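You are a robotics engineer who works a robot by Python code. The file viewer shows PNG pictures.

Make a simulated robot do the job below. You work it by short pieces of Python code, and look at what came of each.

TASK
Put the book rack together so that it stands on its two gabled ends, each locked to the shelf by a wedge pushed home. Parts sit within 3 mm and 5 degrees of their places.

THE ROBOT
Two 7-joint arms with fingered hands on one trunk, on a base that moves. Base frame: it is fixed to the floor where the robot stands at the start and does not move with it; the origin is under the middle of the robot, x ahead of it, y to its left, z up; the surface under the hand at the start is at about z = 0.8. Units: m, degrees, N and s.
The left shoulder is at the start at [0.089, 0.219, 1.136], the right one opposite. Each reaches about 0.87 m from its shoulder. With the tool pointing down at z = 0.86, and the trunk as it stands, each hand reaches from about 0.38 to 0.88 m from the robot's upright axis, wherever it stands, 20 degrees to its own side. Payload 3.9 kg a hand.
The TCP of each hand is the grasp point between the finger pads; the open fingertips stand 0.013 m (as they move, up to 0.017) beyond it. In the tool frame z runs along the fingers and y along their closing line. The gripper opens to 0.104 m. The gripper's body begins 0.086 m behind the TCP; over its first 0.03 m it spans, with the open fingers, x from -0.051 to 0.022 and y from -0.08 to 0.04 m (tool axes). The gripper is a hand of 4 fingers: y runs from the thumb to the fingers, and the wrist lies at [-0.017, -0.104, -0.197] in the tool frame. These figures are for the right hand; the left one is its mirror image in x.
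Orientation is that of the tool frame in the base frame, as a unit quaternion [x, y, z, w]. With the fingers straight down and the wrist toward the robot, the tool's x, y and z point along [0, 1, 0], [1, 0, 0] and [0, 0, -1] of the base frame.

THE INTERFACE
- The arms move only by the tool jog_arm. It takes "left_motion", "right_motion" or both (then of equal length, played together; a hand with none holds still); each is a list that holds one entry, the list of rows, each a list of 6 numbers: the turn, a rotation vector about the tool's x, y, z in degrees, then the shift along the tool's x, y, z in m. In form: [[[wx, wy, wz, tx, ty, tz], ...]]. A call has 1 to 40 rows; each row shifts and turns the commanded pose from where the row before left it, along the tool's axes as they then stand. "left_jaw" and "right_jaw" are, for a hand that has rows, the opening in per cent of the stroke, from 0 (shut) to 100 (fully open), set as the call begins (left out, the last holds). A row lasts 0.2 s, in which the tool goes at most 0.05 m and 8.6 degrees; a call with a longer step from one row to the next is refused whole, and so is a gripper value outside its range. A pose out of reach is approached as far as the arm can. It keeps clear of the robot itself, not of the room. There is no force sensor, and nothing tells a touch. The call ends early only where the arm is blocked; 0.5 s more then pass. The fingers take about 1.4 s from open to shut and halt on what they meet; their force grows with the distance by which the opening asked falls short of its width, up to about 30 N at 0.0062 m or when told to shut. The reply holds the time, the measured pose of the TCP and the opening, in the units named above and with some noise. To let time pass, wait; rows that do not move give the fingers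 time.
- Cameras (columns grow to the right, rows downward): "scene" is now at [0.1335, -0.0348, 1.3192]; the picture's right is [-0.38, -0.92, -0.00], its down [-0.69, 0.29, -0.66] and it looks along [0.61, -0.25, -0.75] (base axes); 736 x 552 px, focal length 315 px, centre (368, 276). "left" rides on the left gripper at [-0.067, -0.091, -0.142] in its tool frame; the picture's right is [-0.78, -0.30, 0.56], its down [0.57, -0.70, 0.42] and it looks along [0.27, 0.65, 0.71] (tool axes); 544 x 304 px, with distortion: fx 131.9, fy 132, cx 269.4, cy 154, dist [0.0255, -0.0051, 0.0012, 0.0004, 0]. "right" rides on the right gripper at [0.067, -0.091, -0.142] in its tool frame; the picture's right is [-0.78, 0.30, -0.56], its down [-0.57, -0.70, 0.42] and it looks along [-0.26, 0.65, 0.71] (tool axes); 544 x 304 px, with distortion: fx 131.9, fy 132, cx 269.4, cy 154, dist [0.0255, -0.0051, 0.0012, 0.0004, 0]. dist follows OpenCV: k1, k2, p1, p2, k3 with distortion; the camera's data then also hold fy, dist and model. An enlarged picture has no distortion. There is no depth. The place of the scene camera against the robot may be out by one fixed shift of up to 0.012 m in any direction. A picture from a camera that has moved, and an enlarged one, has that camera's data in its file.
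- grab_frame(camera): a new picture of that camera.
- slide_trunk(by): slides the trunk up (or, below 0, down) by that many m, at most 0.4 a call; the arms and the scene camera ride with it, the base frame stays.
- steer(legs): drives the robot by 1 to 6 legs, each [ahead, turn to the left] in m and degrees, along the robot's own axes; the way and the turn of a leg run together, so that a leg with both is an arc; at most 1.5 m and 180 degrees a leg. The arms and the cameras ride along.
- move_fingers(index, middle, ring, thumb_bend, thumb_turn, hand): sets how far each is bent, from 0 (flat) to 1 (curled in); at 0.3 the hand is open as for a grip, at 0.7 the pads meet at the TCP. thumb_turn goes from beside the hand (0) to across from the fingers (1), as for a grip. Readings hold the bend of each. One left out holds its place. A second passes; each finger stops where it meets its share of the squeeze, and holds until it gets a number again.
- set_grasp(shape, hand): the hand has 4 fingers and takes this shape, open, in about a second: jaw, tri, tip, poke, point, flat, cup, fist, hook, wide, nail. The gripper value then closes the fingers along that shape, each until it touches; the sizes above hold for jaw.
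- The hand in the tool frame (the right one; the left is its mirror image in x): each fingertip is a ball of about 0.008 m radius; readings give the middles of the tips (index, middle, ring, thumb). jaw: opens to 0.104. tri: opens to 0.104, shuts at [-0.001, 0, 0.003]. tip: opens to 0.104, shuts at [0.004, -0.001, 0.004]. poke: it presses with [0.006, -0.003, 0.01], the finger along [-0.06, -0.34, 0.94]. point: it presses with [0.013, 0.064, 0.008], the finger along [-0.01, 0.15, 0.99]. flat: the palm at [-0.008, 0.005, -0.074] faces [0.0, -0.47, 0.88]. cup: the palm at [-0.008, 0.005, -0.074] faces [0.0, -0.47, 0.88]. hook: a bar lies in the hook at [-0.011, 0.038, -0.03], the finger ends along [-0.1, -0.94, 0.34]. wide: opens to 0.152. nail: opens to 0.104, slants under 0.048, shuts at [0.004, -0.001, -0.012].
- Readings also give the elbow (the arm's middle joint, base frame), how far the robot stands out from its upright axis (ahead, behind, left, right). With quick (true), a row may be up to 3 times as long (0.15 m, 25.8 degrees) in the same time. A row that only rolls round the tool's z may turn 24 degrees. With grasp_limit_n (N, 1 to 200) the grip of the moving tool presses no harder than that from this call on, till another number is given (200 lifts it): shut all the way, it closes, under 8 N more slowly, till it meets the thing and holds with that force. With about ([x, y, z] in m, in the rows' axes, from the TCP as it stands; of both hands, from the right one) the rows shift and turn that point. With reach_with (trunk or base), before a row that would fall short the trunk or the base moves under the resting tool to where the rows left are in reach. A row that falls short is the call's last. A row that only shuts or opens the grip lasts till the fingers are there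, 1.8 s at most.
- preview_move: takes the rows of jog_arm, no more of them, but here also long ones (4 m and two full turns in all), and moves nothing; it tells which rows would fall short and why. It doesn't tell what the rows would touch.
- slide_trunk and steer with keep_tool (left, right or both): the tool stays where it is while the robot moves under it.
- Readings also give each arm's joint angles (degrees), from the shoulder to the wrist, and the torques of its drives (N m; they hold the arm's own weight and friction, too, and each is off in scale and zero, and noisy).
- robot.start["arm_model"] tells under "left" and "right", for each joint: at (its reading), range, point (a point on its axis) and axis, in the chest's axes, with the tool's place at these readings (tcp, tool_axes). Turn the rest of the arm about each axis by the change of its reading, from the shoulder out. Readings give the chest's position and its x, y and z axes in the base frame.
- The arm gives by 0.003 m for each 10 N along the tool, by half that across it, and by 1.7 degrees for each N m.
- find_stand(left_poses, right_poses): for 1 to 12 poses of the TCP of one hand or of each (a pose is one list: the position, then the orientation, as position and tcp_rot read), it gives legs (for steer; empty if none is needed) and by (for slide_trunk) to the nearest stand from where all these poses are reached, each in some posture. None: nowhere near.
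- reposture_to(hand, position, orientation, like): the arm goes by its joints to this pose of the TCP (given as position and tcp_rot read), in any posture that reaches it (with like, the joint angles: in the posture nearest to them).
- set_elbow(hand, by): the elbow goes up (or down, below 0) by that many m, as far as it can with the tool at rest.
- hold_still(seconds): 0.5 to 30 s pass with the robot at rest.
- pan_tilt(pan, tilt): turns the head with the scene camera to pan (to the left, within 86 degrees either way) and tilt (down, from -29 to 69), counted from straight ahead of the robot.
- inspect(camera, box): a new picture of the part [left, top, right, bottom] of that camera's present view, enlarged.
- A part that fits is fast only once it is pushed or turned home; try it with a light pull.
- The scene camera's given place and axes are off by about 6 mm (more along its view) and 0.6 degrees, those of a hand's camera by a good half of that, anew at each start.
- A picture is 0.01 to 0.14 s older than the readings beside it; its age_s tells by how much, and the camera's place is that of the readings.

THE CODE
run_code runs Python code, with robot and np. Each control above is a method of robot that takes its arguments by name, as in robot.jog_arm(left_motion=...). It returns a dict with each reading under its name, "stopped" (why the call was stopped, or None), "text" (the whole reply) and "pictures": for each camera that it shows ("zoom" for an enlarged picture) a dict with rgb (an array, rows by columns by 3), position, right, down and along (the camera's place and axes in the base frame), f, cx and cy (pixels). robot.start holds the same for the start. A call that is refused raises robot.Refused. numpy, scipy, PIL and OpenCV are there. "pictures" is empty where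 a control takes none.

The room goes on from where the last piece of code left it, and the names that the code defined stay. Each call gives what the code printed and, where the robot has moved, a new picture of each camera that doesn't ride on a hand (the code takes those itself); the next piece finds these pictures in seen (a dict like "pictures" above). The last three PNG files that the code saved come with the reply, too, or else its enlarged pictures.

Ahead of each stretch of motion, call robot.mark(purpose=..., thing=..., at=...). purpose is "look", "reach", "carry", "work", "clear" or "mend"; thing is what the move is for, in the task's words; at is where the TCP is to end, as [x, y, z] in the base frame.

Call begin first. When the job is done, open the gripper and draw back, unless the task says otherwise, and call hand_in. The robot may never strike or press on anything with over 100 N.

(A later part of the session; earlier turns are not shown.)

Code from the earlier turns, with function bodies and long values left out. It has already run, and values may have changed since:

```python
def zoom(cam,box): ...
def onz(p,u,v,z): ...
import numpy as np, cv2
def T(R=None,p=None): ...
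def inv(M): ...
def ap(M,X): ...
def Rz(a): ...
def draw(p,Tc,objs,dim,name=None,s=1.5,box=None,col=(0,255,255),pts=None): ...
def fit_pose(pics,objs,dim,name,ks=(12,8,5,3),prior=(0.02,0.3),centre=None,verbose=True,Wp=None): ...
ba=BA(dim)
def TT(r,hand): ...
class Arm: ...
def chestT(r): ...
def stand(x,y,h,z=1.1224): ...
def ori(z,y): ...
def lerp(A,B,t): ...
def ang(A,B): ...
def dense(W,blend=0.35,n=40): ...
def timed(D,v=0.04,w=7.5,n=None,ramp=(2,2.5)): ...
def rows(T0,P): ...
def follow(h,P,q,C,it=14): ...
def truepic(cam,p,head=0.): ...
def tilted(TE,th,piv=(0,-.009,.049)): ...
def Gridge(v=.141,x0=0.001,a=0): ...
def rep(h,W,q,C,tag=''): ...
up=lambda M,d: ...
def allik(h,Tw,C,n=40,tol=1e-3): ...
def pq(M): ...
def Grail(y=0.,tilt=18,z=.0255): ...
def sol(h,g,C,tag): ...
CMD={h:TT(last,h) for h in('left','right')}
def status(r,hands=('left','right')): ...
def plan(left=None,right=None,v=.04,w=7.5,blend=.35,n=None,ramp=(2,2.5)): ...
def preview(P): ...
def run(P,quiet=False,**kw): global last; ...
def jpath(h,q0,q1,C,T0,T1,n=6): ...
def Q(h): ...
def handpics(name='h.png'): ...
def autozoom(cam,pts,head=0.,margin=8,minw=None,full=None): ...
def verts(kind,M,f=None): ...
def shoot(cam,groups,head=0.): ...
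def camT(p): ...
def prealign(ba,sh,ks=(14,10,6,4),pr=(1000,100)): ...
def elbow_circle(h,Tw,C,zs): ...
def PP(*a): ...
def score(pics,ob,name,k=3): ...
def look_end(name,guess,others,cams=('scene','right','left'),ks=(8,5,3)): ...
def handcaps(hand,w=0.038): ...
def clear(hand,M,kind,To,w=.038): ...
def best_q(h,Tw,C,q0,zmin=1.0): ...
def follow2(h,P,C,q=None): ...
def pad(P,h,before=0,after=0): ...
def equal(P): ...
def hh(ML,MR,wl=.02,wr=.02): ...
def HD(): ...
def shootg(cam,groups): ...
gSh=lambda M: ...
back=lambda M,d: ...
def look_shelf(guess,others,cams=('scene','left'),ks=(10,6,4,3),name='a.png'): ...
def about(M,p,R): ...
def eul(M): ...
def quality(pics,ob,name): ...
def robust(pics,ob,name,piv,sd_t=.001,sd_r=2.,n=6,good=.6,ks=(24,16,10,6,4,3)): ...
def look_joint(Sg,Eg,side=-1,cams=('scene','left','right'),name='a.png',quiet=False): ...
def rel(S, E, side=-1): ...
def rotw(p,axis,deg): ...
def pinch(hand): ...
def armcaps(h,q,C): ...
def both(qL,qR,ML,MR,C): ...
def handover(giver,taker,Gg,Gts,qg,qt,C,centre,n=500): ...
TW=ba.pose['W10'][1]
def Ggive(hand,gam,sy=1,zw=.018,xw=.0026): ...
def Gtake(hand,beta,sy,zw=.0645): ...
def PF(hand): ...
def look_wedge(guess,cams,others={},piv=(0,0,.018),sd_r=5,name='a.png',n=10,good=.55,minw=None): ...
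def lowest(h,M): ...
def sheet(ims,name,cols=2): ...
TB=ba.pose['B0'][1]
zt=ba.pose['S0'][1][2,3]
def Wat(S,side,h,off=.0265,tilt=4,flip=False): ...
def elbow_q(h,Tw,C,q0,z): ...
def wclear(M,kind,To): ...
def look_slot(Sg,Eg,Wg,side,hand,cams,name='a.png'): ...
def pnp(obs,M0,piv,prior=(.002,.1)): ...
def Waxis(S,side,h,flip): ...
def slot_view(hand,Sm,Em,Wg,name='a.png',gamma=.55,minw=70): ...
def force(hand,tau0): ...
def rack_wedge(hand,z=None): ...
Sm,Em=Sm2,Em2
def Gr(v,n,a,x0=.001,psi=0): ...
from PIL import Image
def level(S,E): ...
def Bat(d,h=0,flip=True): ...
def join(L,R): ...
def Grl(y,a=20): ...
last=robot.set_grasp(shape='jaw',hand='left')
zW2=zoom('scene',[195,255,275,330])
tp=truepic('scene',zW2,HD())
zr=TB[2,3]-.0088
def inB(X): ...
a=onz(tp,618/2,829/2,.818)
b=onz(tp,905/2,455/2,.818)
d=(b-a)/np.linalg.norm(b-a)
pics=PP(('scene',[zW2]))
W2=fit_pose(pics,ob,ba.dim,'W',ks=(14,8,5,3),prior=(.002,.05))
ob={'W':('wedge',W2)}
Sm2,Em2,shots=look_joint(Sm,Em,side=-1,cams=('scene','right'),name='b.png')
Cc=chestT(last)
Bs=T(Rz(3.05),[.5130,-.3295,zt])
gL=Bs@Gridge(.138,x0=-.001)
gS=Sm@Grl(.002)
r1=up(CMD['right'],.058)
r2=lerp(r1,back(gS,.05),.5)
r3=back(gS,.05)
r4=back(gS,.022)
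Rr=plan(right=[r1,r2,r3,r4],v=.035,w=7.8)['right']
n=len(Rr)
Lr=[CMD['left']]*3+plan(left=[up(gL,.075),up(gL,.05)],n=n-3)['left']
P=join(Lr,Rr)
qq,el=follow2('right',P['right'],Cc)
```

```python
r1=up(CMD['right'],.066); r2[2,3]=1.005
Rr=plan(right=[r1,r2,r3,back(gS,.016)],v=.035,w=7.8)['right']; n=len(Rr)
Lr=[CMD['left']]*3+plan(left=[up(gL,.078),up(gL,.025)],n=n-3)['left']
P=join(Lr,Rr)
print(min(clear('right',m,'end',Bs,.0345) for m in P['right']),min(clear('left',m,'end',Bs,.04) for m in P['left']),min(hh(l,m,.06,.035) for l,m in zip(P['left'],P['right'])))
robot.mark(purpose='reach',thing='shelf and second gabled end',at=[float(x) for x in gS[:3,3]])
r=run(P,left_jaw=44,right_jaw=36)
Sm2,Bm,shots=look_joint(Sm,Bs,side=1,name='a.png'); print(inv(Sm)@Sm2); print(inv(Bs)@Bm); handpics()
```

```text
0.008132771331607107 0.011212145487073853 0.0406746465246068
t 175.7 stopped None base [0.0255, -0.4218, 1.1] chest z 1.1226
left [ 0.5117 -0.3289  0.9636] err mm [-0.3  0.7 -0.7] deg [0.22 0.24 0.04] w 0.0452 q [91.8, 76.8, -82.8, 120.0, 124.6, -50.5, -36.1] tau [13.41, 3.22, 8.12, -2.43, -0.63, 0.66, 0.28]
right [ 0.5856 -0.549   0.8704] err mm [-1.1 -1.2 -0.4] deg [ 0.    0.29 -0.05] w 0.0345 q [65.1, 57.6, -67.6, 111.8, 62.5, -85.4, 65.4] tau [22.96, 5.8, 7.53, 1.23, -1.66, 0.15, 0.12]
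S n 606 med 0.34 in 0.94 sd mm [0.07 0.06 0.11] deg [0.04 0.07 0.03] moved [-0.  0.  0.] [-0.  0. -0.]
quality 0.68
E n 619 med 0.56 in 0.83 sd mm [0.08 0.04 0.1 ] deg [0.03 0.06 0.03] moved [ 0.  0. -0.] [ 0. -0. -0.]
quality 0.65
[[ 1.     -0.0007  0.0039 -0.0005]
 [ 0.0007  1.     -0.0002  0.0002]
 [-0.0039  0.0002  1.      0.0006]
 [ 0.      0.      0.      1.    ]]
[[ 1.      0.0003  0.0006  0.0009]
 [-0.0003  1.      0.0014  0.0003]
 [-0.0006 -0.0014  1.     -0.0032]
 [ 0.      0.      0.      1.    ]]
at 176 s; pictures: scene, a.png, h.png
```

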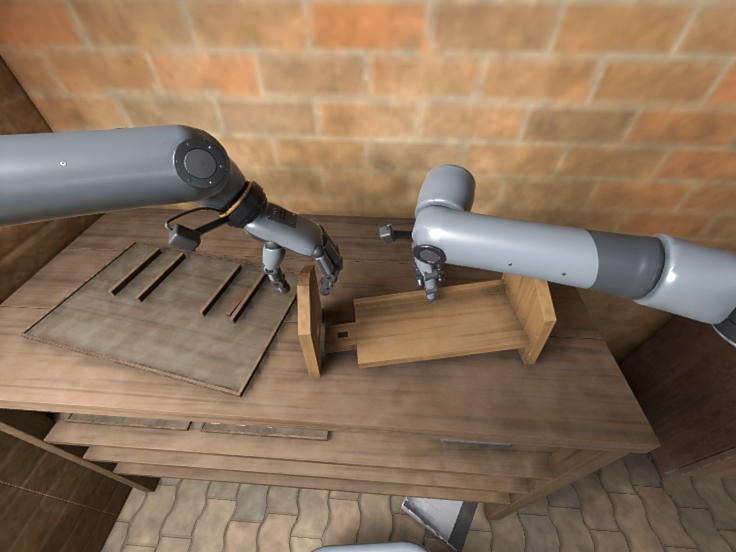

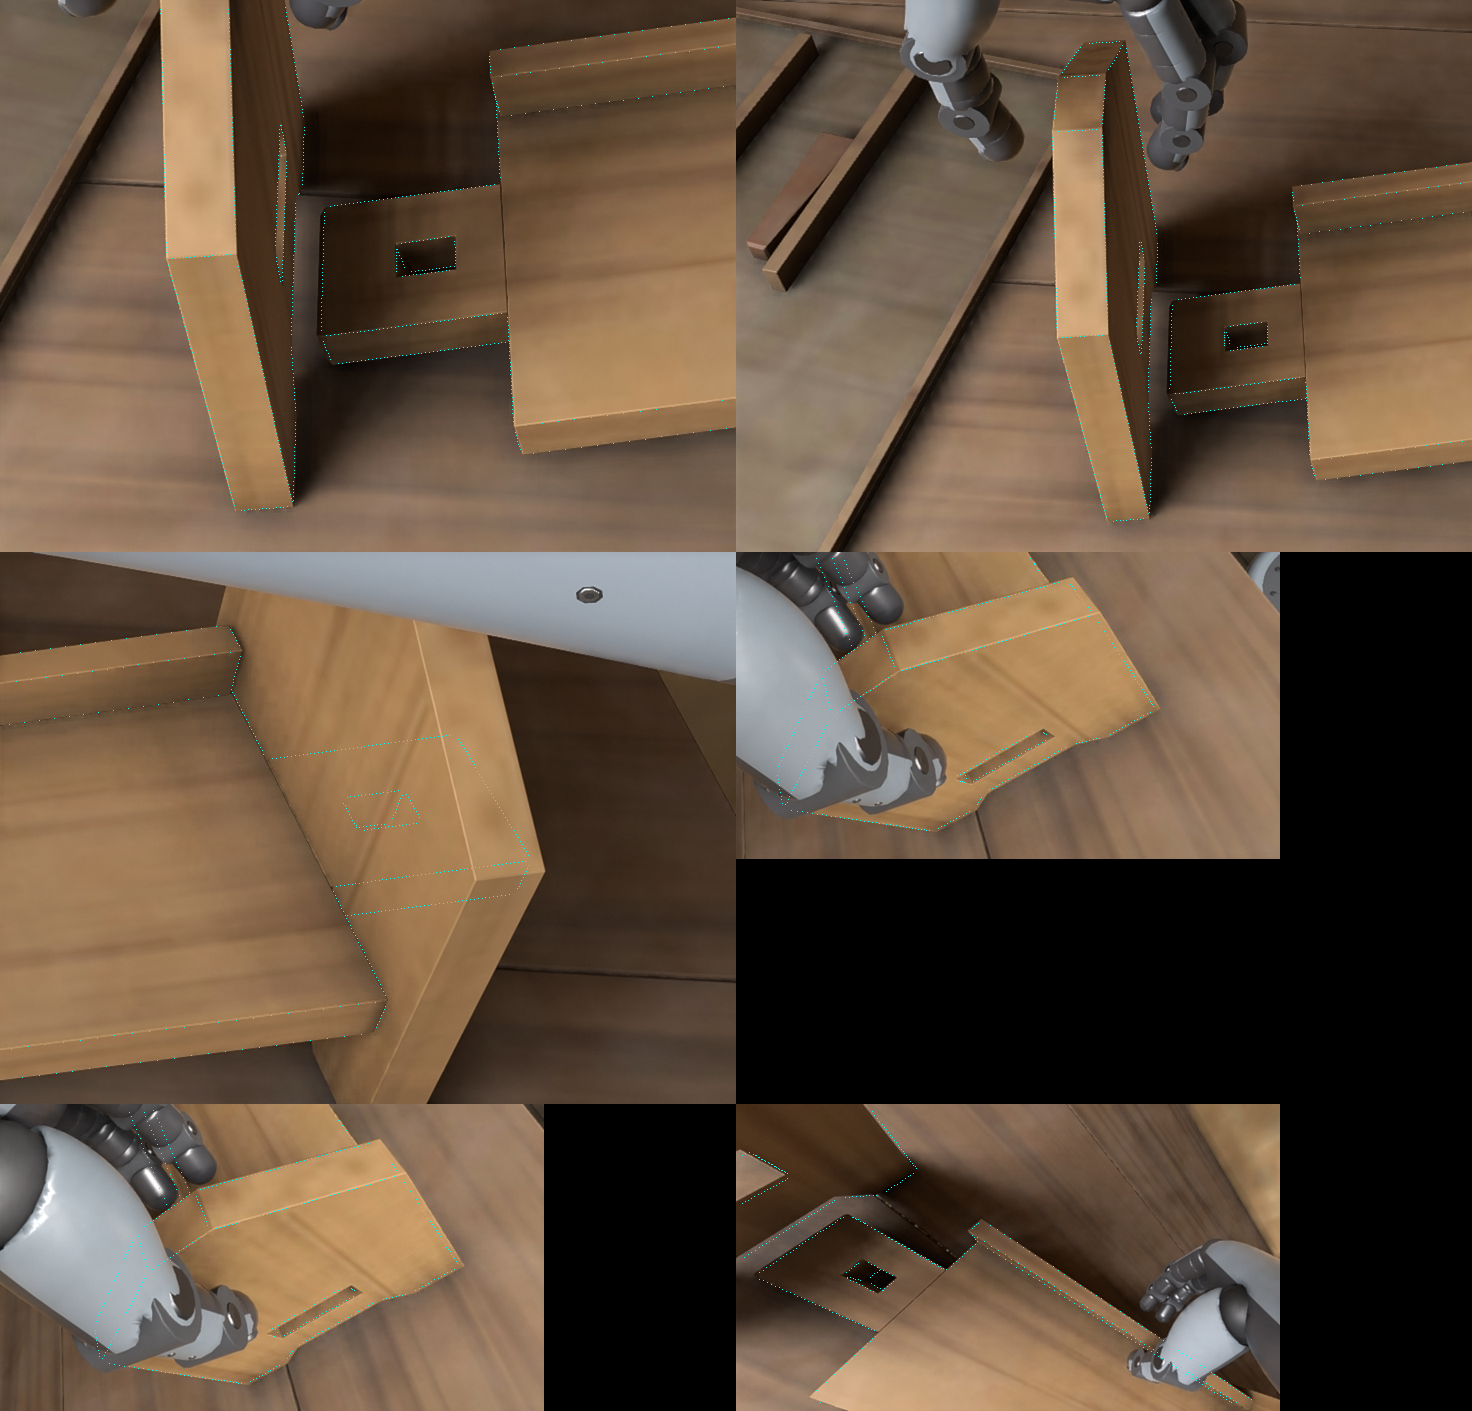

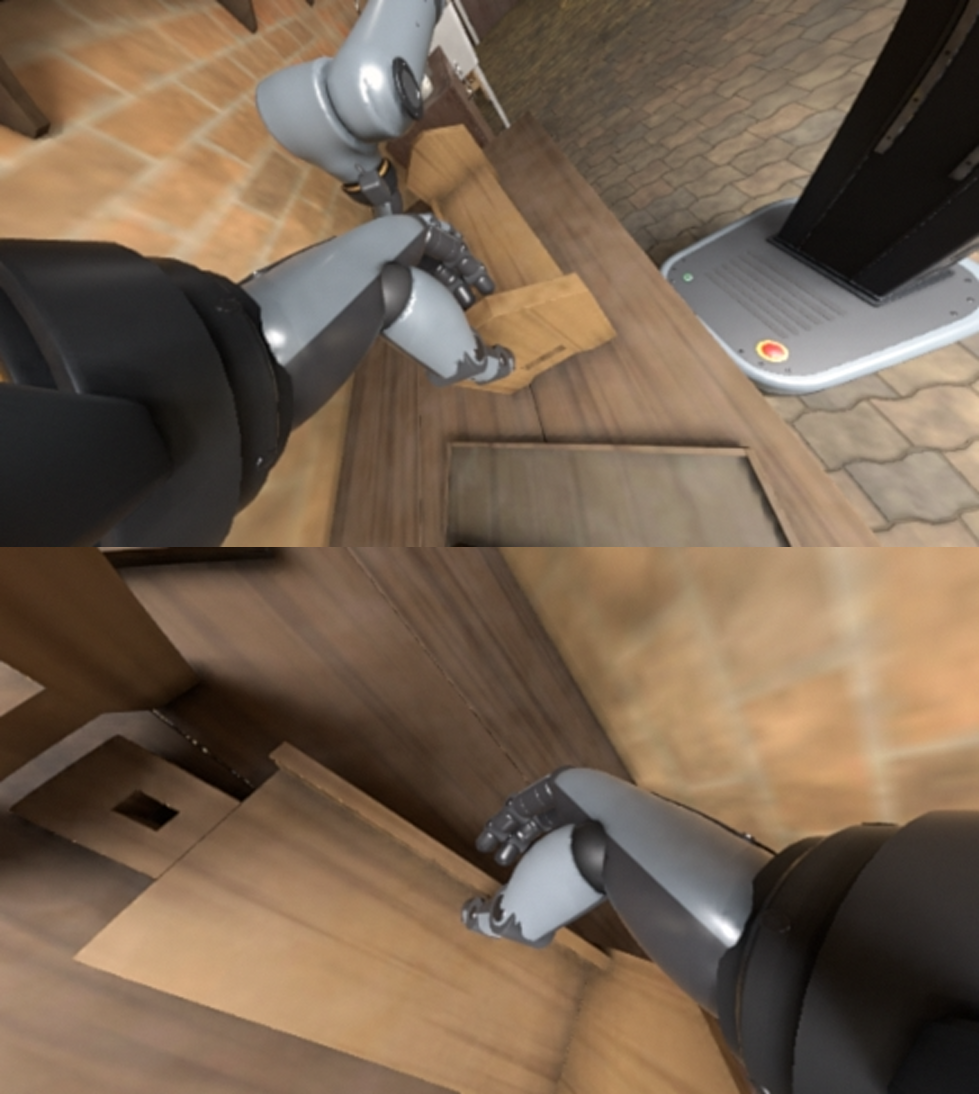

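```python
gS=Sm2@Grl(.002)
offR=TT(last,'right')[:3,3]-CMD['right'][:3,3]; offL=TT(last,'left')[:3,3]-CMD['left'][:3,3]
P=plan(right=[T(None,-offR)@gS],left=[T(None,-offL+[0,.0002,-.001])@gL],v=.012,ramp=(1,2))
r=run(P)
print(inv(Sm2)@TT(last,'right'),inv(Bs)@TT(last,'left'),sep='\n')
r=run({h:[CMD[h]] for h in('left','right')},left_jaw=0,right_jaw=0,grasp_limit_n=200)
print(r['left_fingertips'],r['right_fingertips'])
tauL=np.array(last['left_joint torques']); tauR=np.array(last['right_joint torques'])
Sm3,Bm,shots=look_joint(Sm2,Bs,side=1,cams=('scene','right'),name='a.png'); print(inv(Sm2)@Sm3); print(inv(Bs)@Bm)
```

```text
t 177.0 stopped None base [0.0255, -0.4218, 1.1] chest z 1.1226
left [ 0.5122 -0.3309  0.9377] err mm [-0.1 -0.9 -1.3] deg [0.11 0.35 0.04] w 0.0452 q [89.4, 75.6, -84.1, 120.2, 122.0, -47.9, -36.3] tau [13.69, 3.71, 8.28, -1.88, -0.62, 0.48, 0.18]
right [ 0.5816 -0.5481  0.8567] err mm [-0.5  0.4  0.1] deg [-0.07 -0.    0.04] w 0.0345 q [63.9, 57.4, -68.4, 112.3, 60.9, -84.5, 66.1] tau [23.36, 5.75, 7.57, 1.66, -1.63, 0.13, 0.13]
[[-0.0007  0.9397 -0.3419  0.0608]
 [ 1.      0.0003 -0.0014  0.0035]
 [-0.0012 -0.3419 -0.9397  0.03  ]
 [ 0.      0.      0.      1.    ]]
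[[ 1.      0.0007 -0.0059 -0.0009]
 [ 0.0008 -1.      0.0022 -0.0014]
 [-0.0059 -0.0022 -1.      0.1364]
 [ 0.      0.      0.      1.    ]]
t 178.7 stopped None base [0.0255, -0.4218, 1.1] chest z 1.1225
left [ 0.5124 -0.3309  0.9379] err mm [ 0.1 -0.9 -1.1] deg [0.11 0.23 0.04] w 0.0095 q [89.4, 75.6, -84.1, 120.2, 122.0, -48.0, -36.4] tau [12.37, 3.24, 7.83, -1.92, -0.64, 0.53, 0.3]
right [ 0.5827 -0.5472  0.8557] err mm [ 0.6  1.3 -0.9] deg [ 0.05 -0.42  0.21] w 0.0055 q [63.7, 57.5, -68.5, 112.5, 60.5, -84.2, 66.2] tau [22.28, 6.0, 7.86, 2.99, -0.96, -0.09, 0.27]
[[-0.0083, 0.0098, 0.0035], [0.0111, 0.0106, 0.0026], [0.0297, 0.0098, 0.0019], [0.0001, -0.0189, 0.004]] [[0.0075, 0.0101, 0.0037], [-0.0117, 0.0106, 0.0042], [-0.03, 0.0106, 0.0003], [0.0004, -0.012, 0.0025]]
S n 591 med 0.33 in 0.96 sd mm [0.08 0.05 0.11] deg [0.04 0.07 0.03] moved [ 0.  0. -0.] [-0. -0.  0.]
quality 0.72
E n 400 med 0.36 in 0.99 sd mm [0.14 0.06 0.19] deg [0.03 0.06 0.04] moved [ 0.  0. -0.] [-0.  0.  0.]
quality 0.86
[[ 1.     -0.0005 -0.0001  0.    ]
 [ 0.0005  1.      0.0008 -0.0001]
 [ 0.0001 -0.0008  1.     -0.0003]
 [ 0.      0.      0.      1.    ]]
[[ 1.     -0.0036 -0.0019  0.0003]
 [ 0.0036  0.9998  0.0216  0.    ]
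 [ 0.0018 -0.0216  0.9998 -0.0014]
 [ 0.      0.      0.      1.    ]]
at 179 s; pictures: scene, a.png
```

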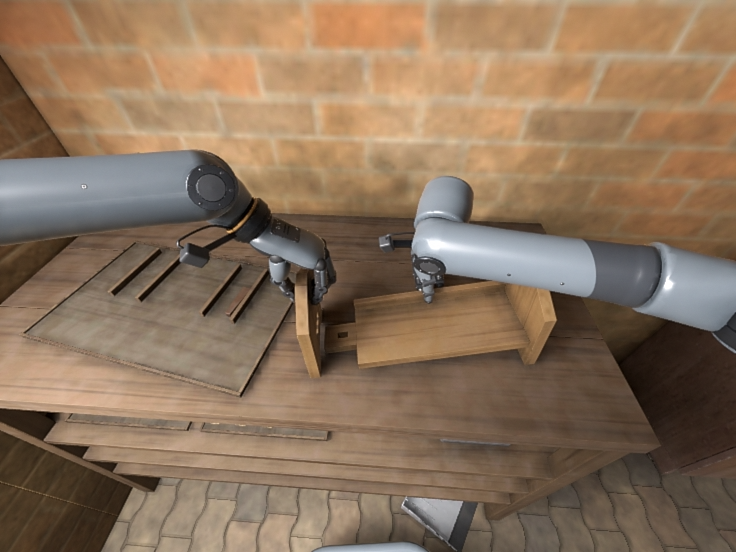

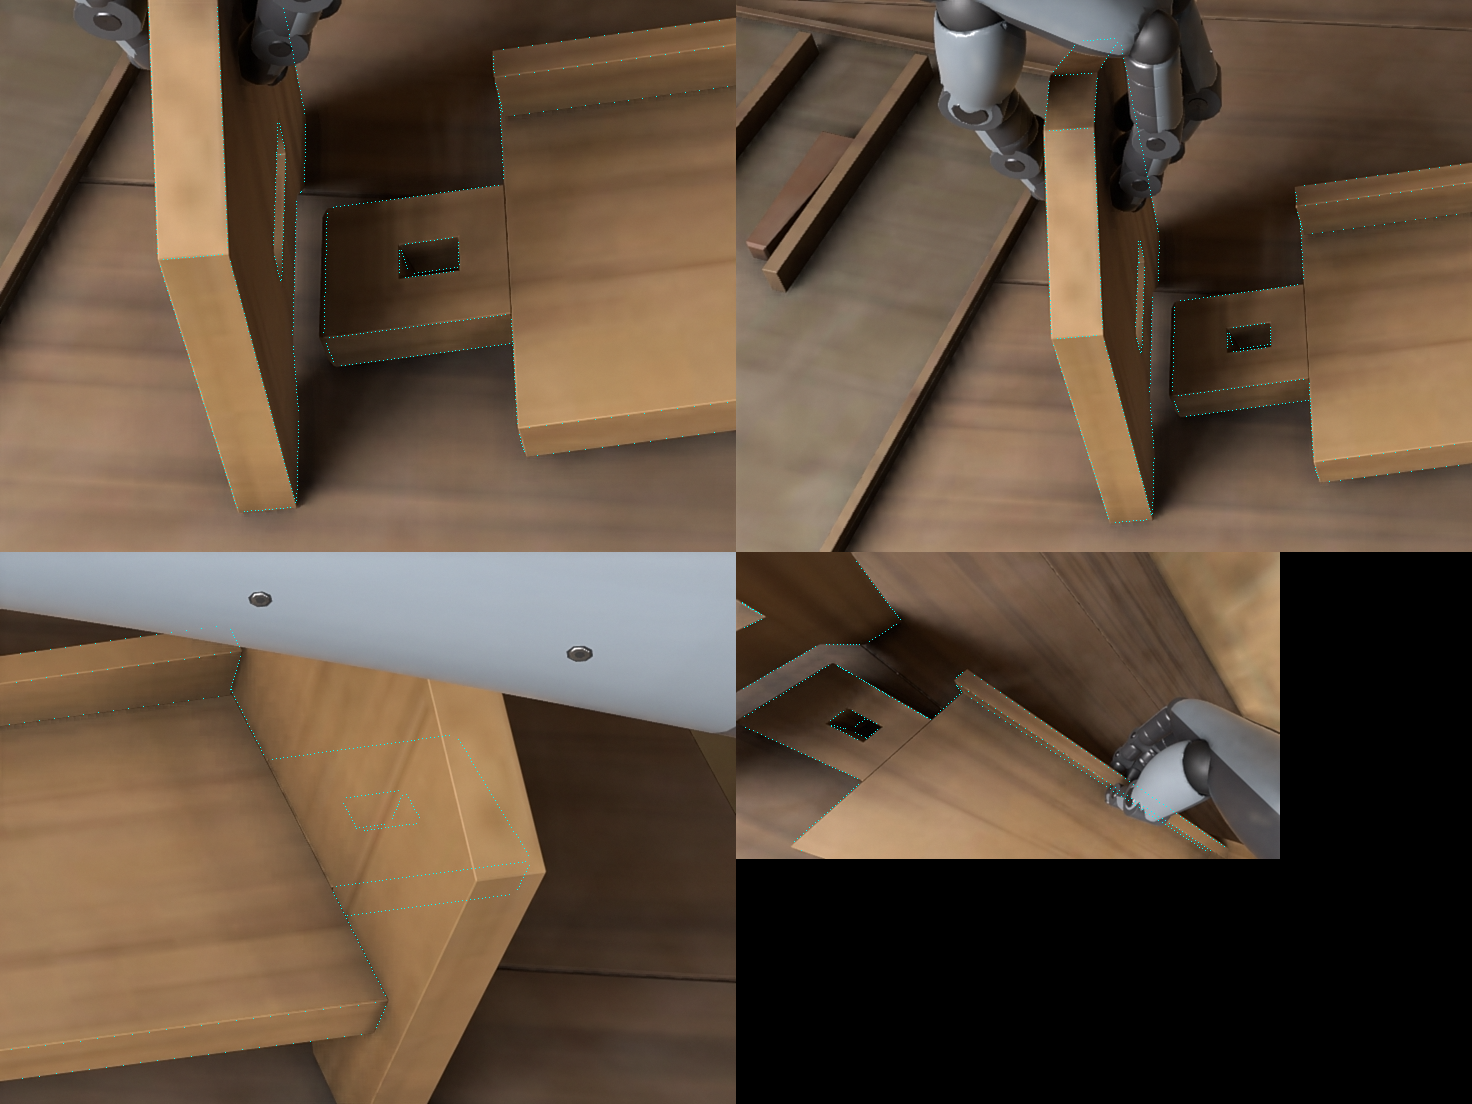

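```python
Sm=Sm3
Em=Sm@T(Rz(180),[0,-.1589,-.0452])
Lv,pivA,axA,pitch=level(Sm,Em); print(pitch,pivA)
seqR=[]; seqL=[]
gp=CMD['right'][:3,3].copy()
tL=rotw(Bs[:3,3],Bs[:3,0],1.2)@CMD['left']; tL=up(tL,-.0012); print(tL[:3,3]-CMD['left'][:3,3])
for t in (.08,.27,.5,.73,.92,1):
    M=rotw(pivA,axA,-pitch*t)@CMD['right']
    M=up(rotw(M[:3,3],Sm[:3,1],1.0*t)@M,.0015*t)
    seqR.append(M); seqL.append(lerp(CMD['left'],tL,t))
print(seqR[-1][:3,3]-gp, ap(seqR[-1]@inv(CMD['right'])@Sm,[[-.06,.15,0],[.06,.15,0]])[:,2]-zt)
robot.mark(purpose='carry',thing='shelf',at=[float(x) for x in seqR[-1][:3,3]])
G0=inv(CMD['right'])@Sm
r=run({'left':seqL,'right':seqR})
print(force('right',tauR),force('left',tauL),r['right_fingertips'])
Sg=max([rotw(pivA,axA,a)@Sm for a in(7.2,)],key=lambda g:0)
Sm,pics=look_shelf([rotw(ap(Sm,[.06,0,.03]),Sm[:3,1],b)@rotw(pivA,axA,a)@Sm for a in np.arange(4,9,.4) for b in(-3,-2,-1,0,1)],{'E':('end',Bs)},cams=('scene','right'))
Sm,Bm,shots=look_joint(Sm,Bs,side=1,cams=('scene','right'),name='a.png'); D=rel(Sm,Bm,1)
```

```text
-7.266346113722496 [ 0.5284 -0.7126  0.801 ]
[ 0.0002 -0.0029 -0.0012]
[ 0.0003 -0.0083  0.0215] [0.0482 0.0467]
t 180.3 stopped None base [0.0255, -0.4218, 1.1] chest z 1.1225
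left [ 0.5121 -0.3334  0.9364] err mm [-0.4 -0.5 -1.3] deg [-0.06  0.08 -0.18] w 0.0068 q [90.0, 74.8, -84.4, 120.1, 120.9, -48.3, -35.2] tau [13.06, 4.22, 8.19, -2.69, -0.89, 0.67, 0.12]
right [ 0.582  -0.556   0.8777] err mm [-0.4  0.8 -0.4] deg [-0.02  0.02 -0.07] w 0.004 q [61.7, 62.2, -62.8, 113.7, 67.7, -80.3, 63.1] tau [26.78, 7.33, 9.6, 2.4, -1.68, 0.15, 0.26]
[ 1.4657 -0.629   6.6452] [1.2114 1.0287 1.4068] [[0.0076, 0.0104, 0.0042], [-0.0117, 0.0106, 0.0042], [-0.0301, 0.009, 0.0012], [0.0004, -0.0136, 0.0029]]
S n 583 med 0.47 in 0.88 sd mm [0.05 0.04 0.07] deg [0.03 0.07 0.02] moved [-0.9  0.6 -1.1] [-0.  -1.1 -0.4]
S n 657 med 0.35 in 0.93 sd mm [0.07 0.04 0.09] deg [0.03 0.06 0.02] moved [-0.  0.  0.] [-0.  0. -0.]
quality 0.72
E n 387 med 0.39 in 0.97 sd mm [0.14 0.06 0.17] deg [0.03 0.07 0.04] moved [ 0.  0. -0.] [ 0.  0. -0.]
quality 0.84
tip mm [ -2.78 -20.7    2.98] axis at mid mortise [-1.92  0.    2.98] shelf vs end pitch,roll,yaw [-0.   -0.26 -2.37] | end [ 0.29 -0.06  4.38] feet [-1.75 -1.58] shelf [ 0.3  -0.3   2.01] shoulder gap [71.17 76.13]
at 180 s; pictures: scene, a.png
```

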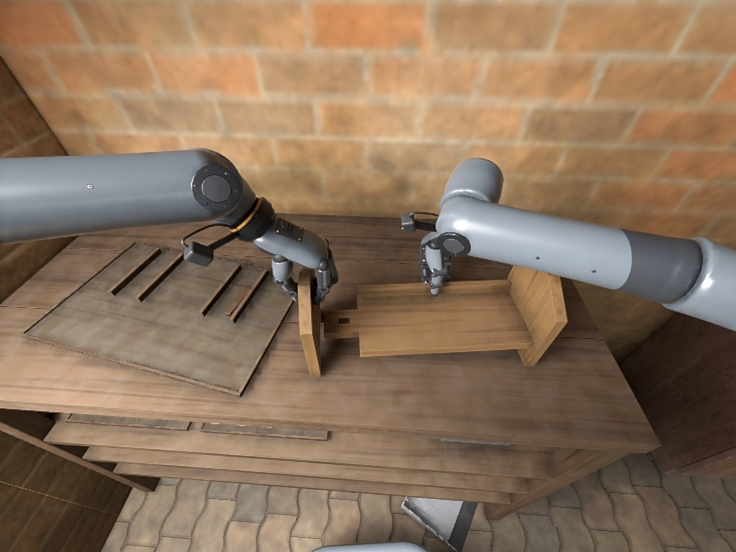

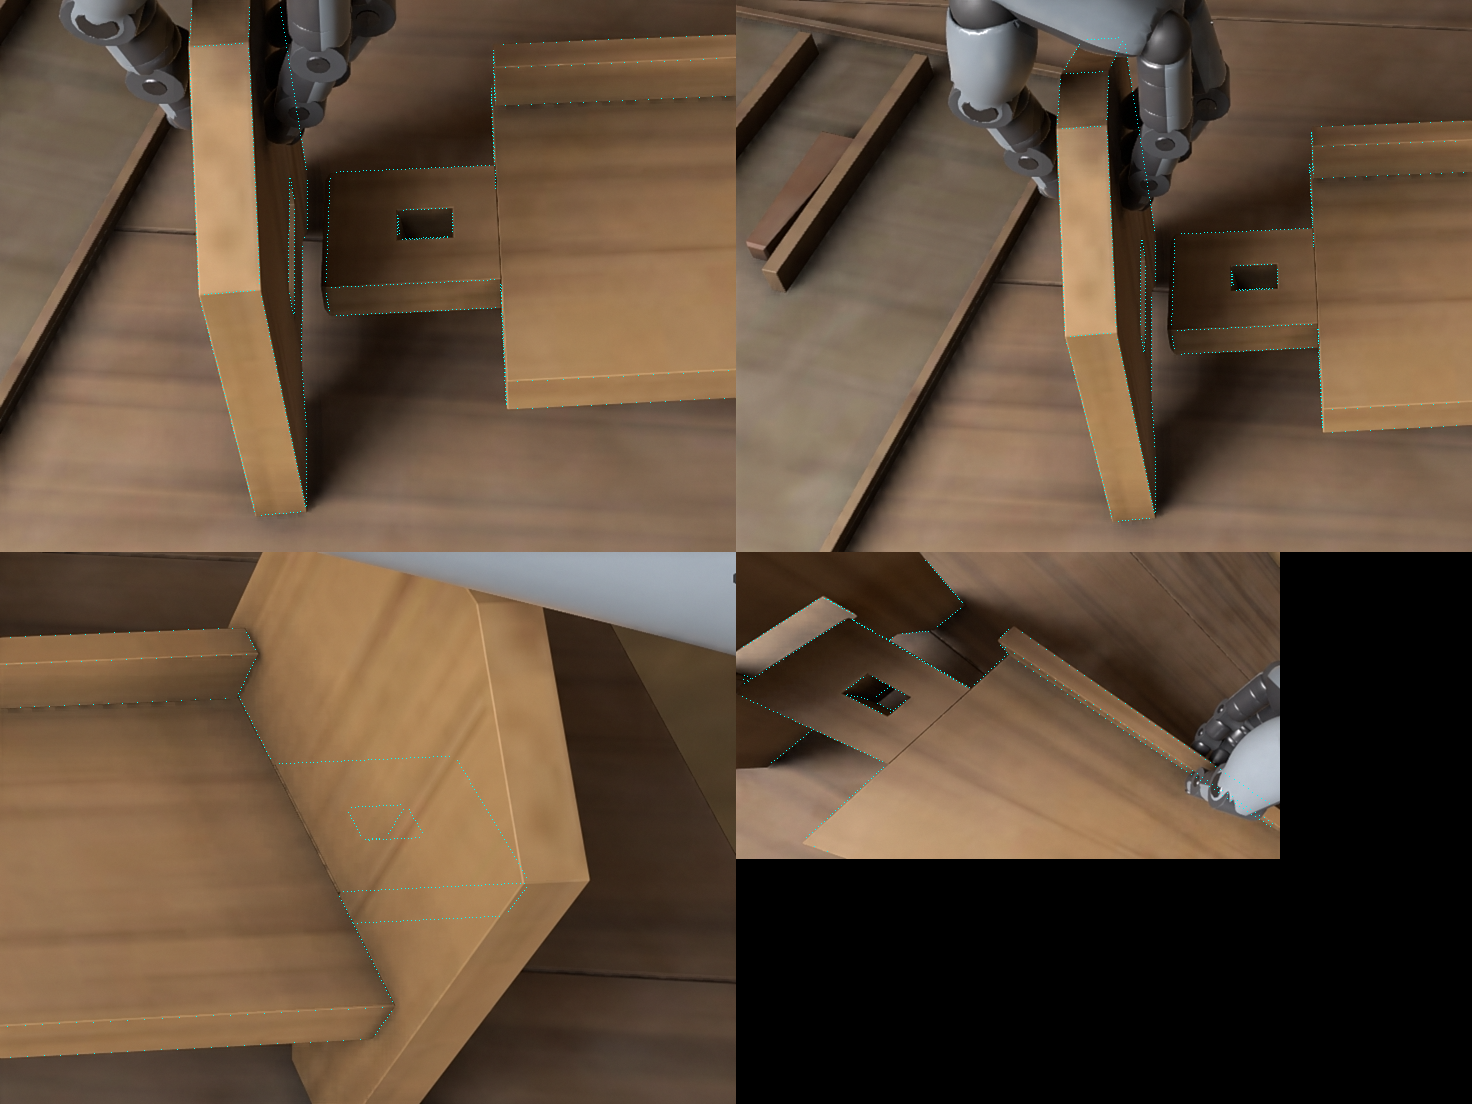

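```python
print(Sm,Bm,last['left_fingertips'],last['left_bend'],sep='\n'); print('shelf bottom above bench at A, tip',ap(Sm,[[-.06,-.159,0],[.06,-.159,0],[0,.212,0]])[:,2]-zt)
def mort(Bm): return ap(Bm,[[x,y,z] for x in(-.03,.03) for y in(-.009,.009) for z in(.04,.068)])
def closeup(Sm,Bm,name='a.png',cams=('right','scene','left')):
    pts=np.r_[mort(Bm),ap(Sm,[[x,y,z] for x in(-.025,.025) for y in(.19,.212) for z in(0,.017)])]
    out=[];ims=[]
    for c in cams:
        z=autozoom(c,pts,HD(),margin=6)
        if z is None: continue
        (p,Tc),=PP((c,[z])); out.append((p,Tc))
        raw=(255*(z['rgb']/255.)**.6).astype(np.uint8)
        ims+= [cv2.resize(raw,None,fx=1.6*544/raw.shape[1],fy=1.6*544/raw.shape[1],interpolation=cv2.INTER_CUBIC),draw(p,Tc,{'S':('shelf',Sm),'E':('end',Bm)},ba.dim,None,1.6*544/raw.shape[1])]
    sheet(ims,name); return out
pics=closeup(Sm,Bm)
```

```text
[[ 0.9994 -0.0351 -0.0052  0.5203]
 [ 0.0351  0.9994 -0.0053 -0.5621]
 [ 0.0054  0.0051  1.      0.8471]
 [ 0.      0.      0.      1.    ]]
[[ 0.9971 -0.0764 -0.0008  0.514 ]
 [ 0.0764  0.9971 -0.0051 -0.3292]
 [ 0.0012  0.005   1.      0.7996]
 [ 0.      0.      0.      1.    ]]
[[-0.0075, 0.0102, 0.0047], [0.0111, 0.0106, 0.0026], [0.0299, 0.01, 0.0017], [0.0006, -0.0183, 0.0033]]
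[0.67, 0.68, 0.68, 0.63, 1.0]
shelf bottom above bench at A, tip [0.0446 0.0453 0.0469]
at 180 s; pictures: a.png
```

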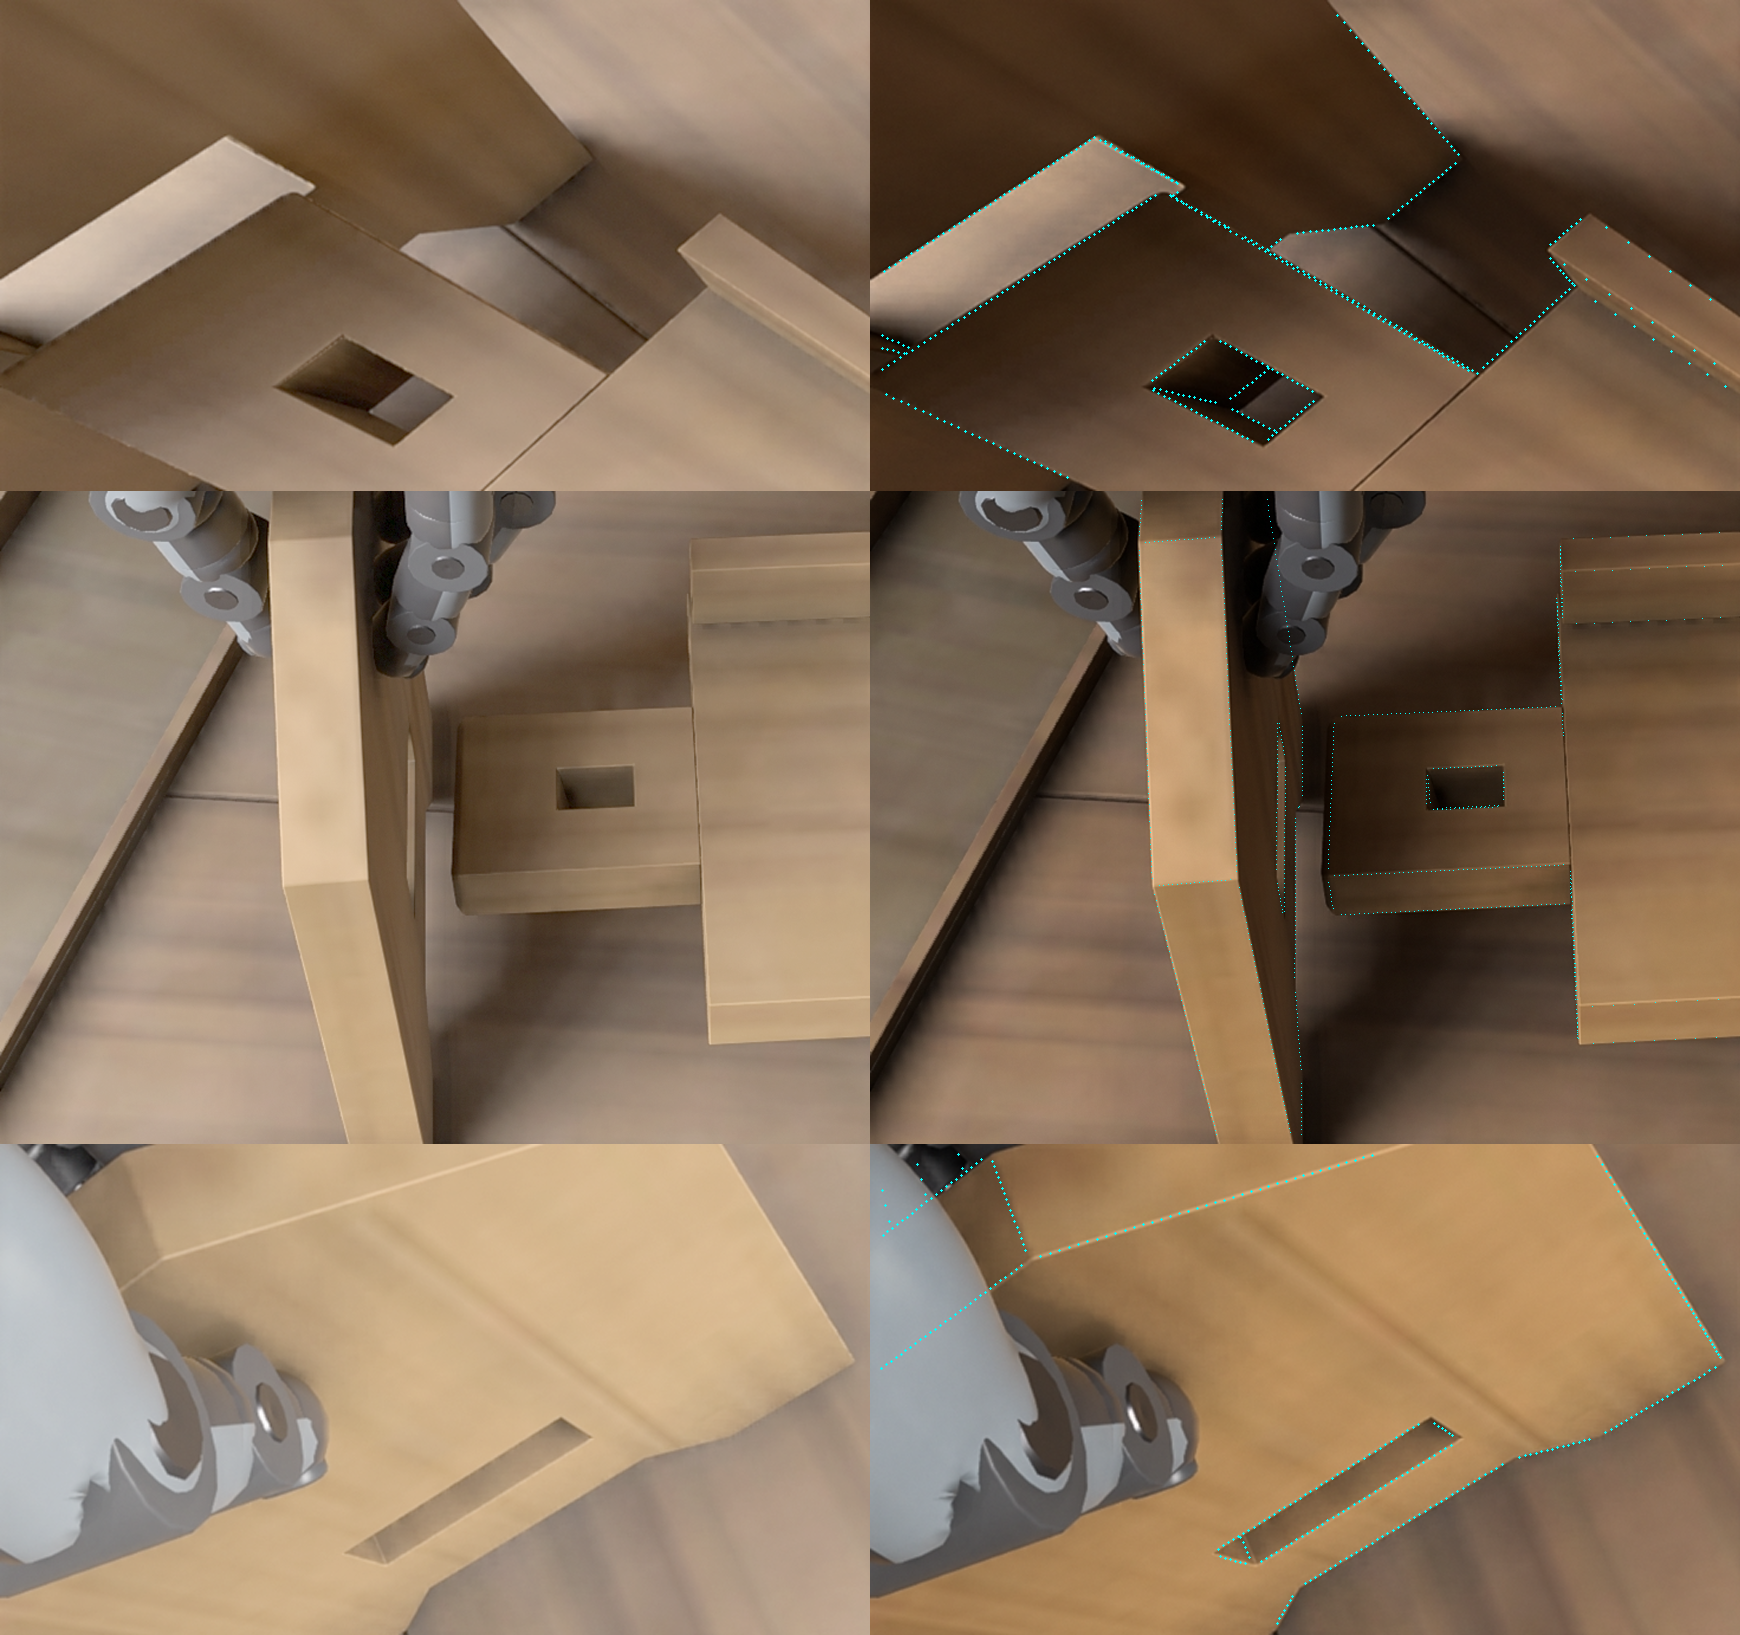

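```python
ay=Sm[:3,1].copy(); ay[2]=0; ay/=np.linalg.norm(ay); axs=np.array([ay[1],-ay[0],0])
pivA=ap(Sm,[0,-.159,-.045])
tR=T(None,ay*.008+axs*.0016)@rotw(pivA,axs,-.33)@CMD['right']
tL=rotw(Bm[:3,3],[0,0,1],-2.2)@rotw(Bm[:3,3],axs,-.2)@CMD['left']
ts=(.15,.5,.85,1)
Sg=tR@inv(CMD['right'])@Sm; Bg=tL@inv(CMD['left'])@Bm
robot.mark(purpose='carry',thing='shelf',at=[float(x) for x in (T(None,ay*.074)@CMD['right'])[:3,3]])
r=run({'left':[lerp(CMD['left'],tL,t) for t in ts],'right':[lerp(CMD['right'],tR,t) for t in ts]})
Sm,Bm,shots=look_joint(Sg,Bg,side=1,cams=('scene','right'),name='b.png'); D=rel(Sm,Bm,1)
print('shelf bottom above bench at A, tip',ap(Sm,[[-.06,-.159,0],[.06,-.159,0],[0,.212,0]])[:,2]-zt)
pics=closeup(Sm,Bm,cams=('right','scene'))
```

```text
t 181.6 stopped None base [0.0255, -0.4218, 1.1] chest z 1.1226
left [ 0.5122 -0.3338  0.9364] err mm [-0.1 -1.5 -1.3] deg [0.03 0.22 0.07] w 0.0065 q [89.4, 74.1, -83.5, 118.9, 122.4, -49.8, -37.9] tau [12.49, 3.25, 7.36, -1.77, -0.61, 0.27, 0.12]
right [ 0.5821 -0.5489  0.8755] err mm [-1.6 -0.6 -1.6] deg [ 0.28  0.03 -0.23] w 0.004 q [62.1, 60.8, -63.2, 113.2, 67.1, -80.8, 63.9] tau [26.36, 7.0, 9.44, 2.64, -1.64, 0.2, 0.27]
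S n 613 med 0.35 in 0.91 sd mm [0.07 0.05 0.09] deg [0.03 0.06 0.02] moved [-0. -0.  0.] [ 0. -0. -0.]
quality 0.7
E n 360 med 0.32 in 0.95 sd mm [0.18 0.06 0.16] deg [0.03 0.09 0.05] moved [-0. -0.  0.] [-0. -0. -0.]
quality 0.82
tip mm [  2.45 -12.08  -2.61] axis at mid mortise [ 3.07  0.   -2.75] shelf vs end pitch,roll,yaw [-0.66  0.24 -2.96] | end [ 0.55 -0.34  4.39] feet [0.98 1.93] shelf [-0.1  -0.11  1.43] shoulder gap [61.9 68.1]
shelf bottom above bench at A, tip [0.045  0.0452 0.0444]
at 182 s; pictures: scene, b.png, a.png
```

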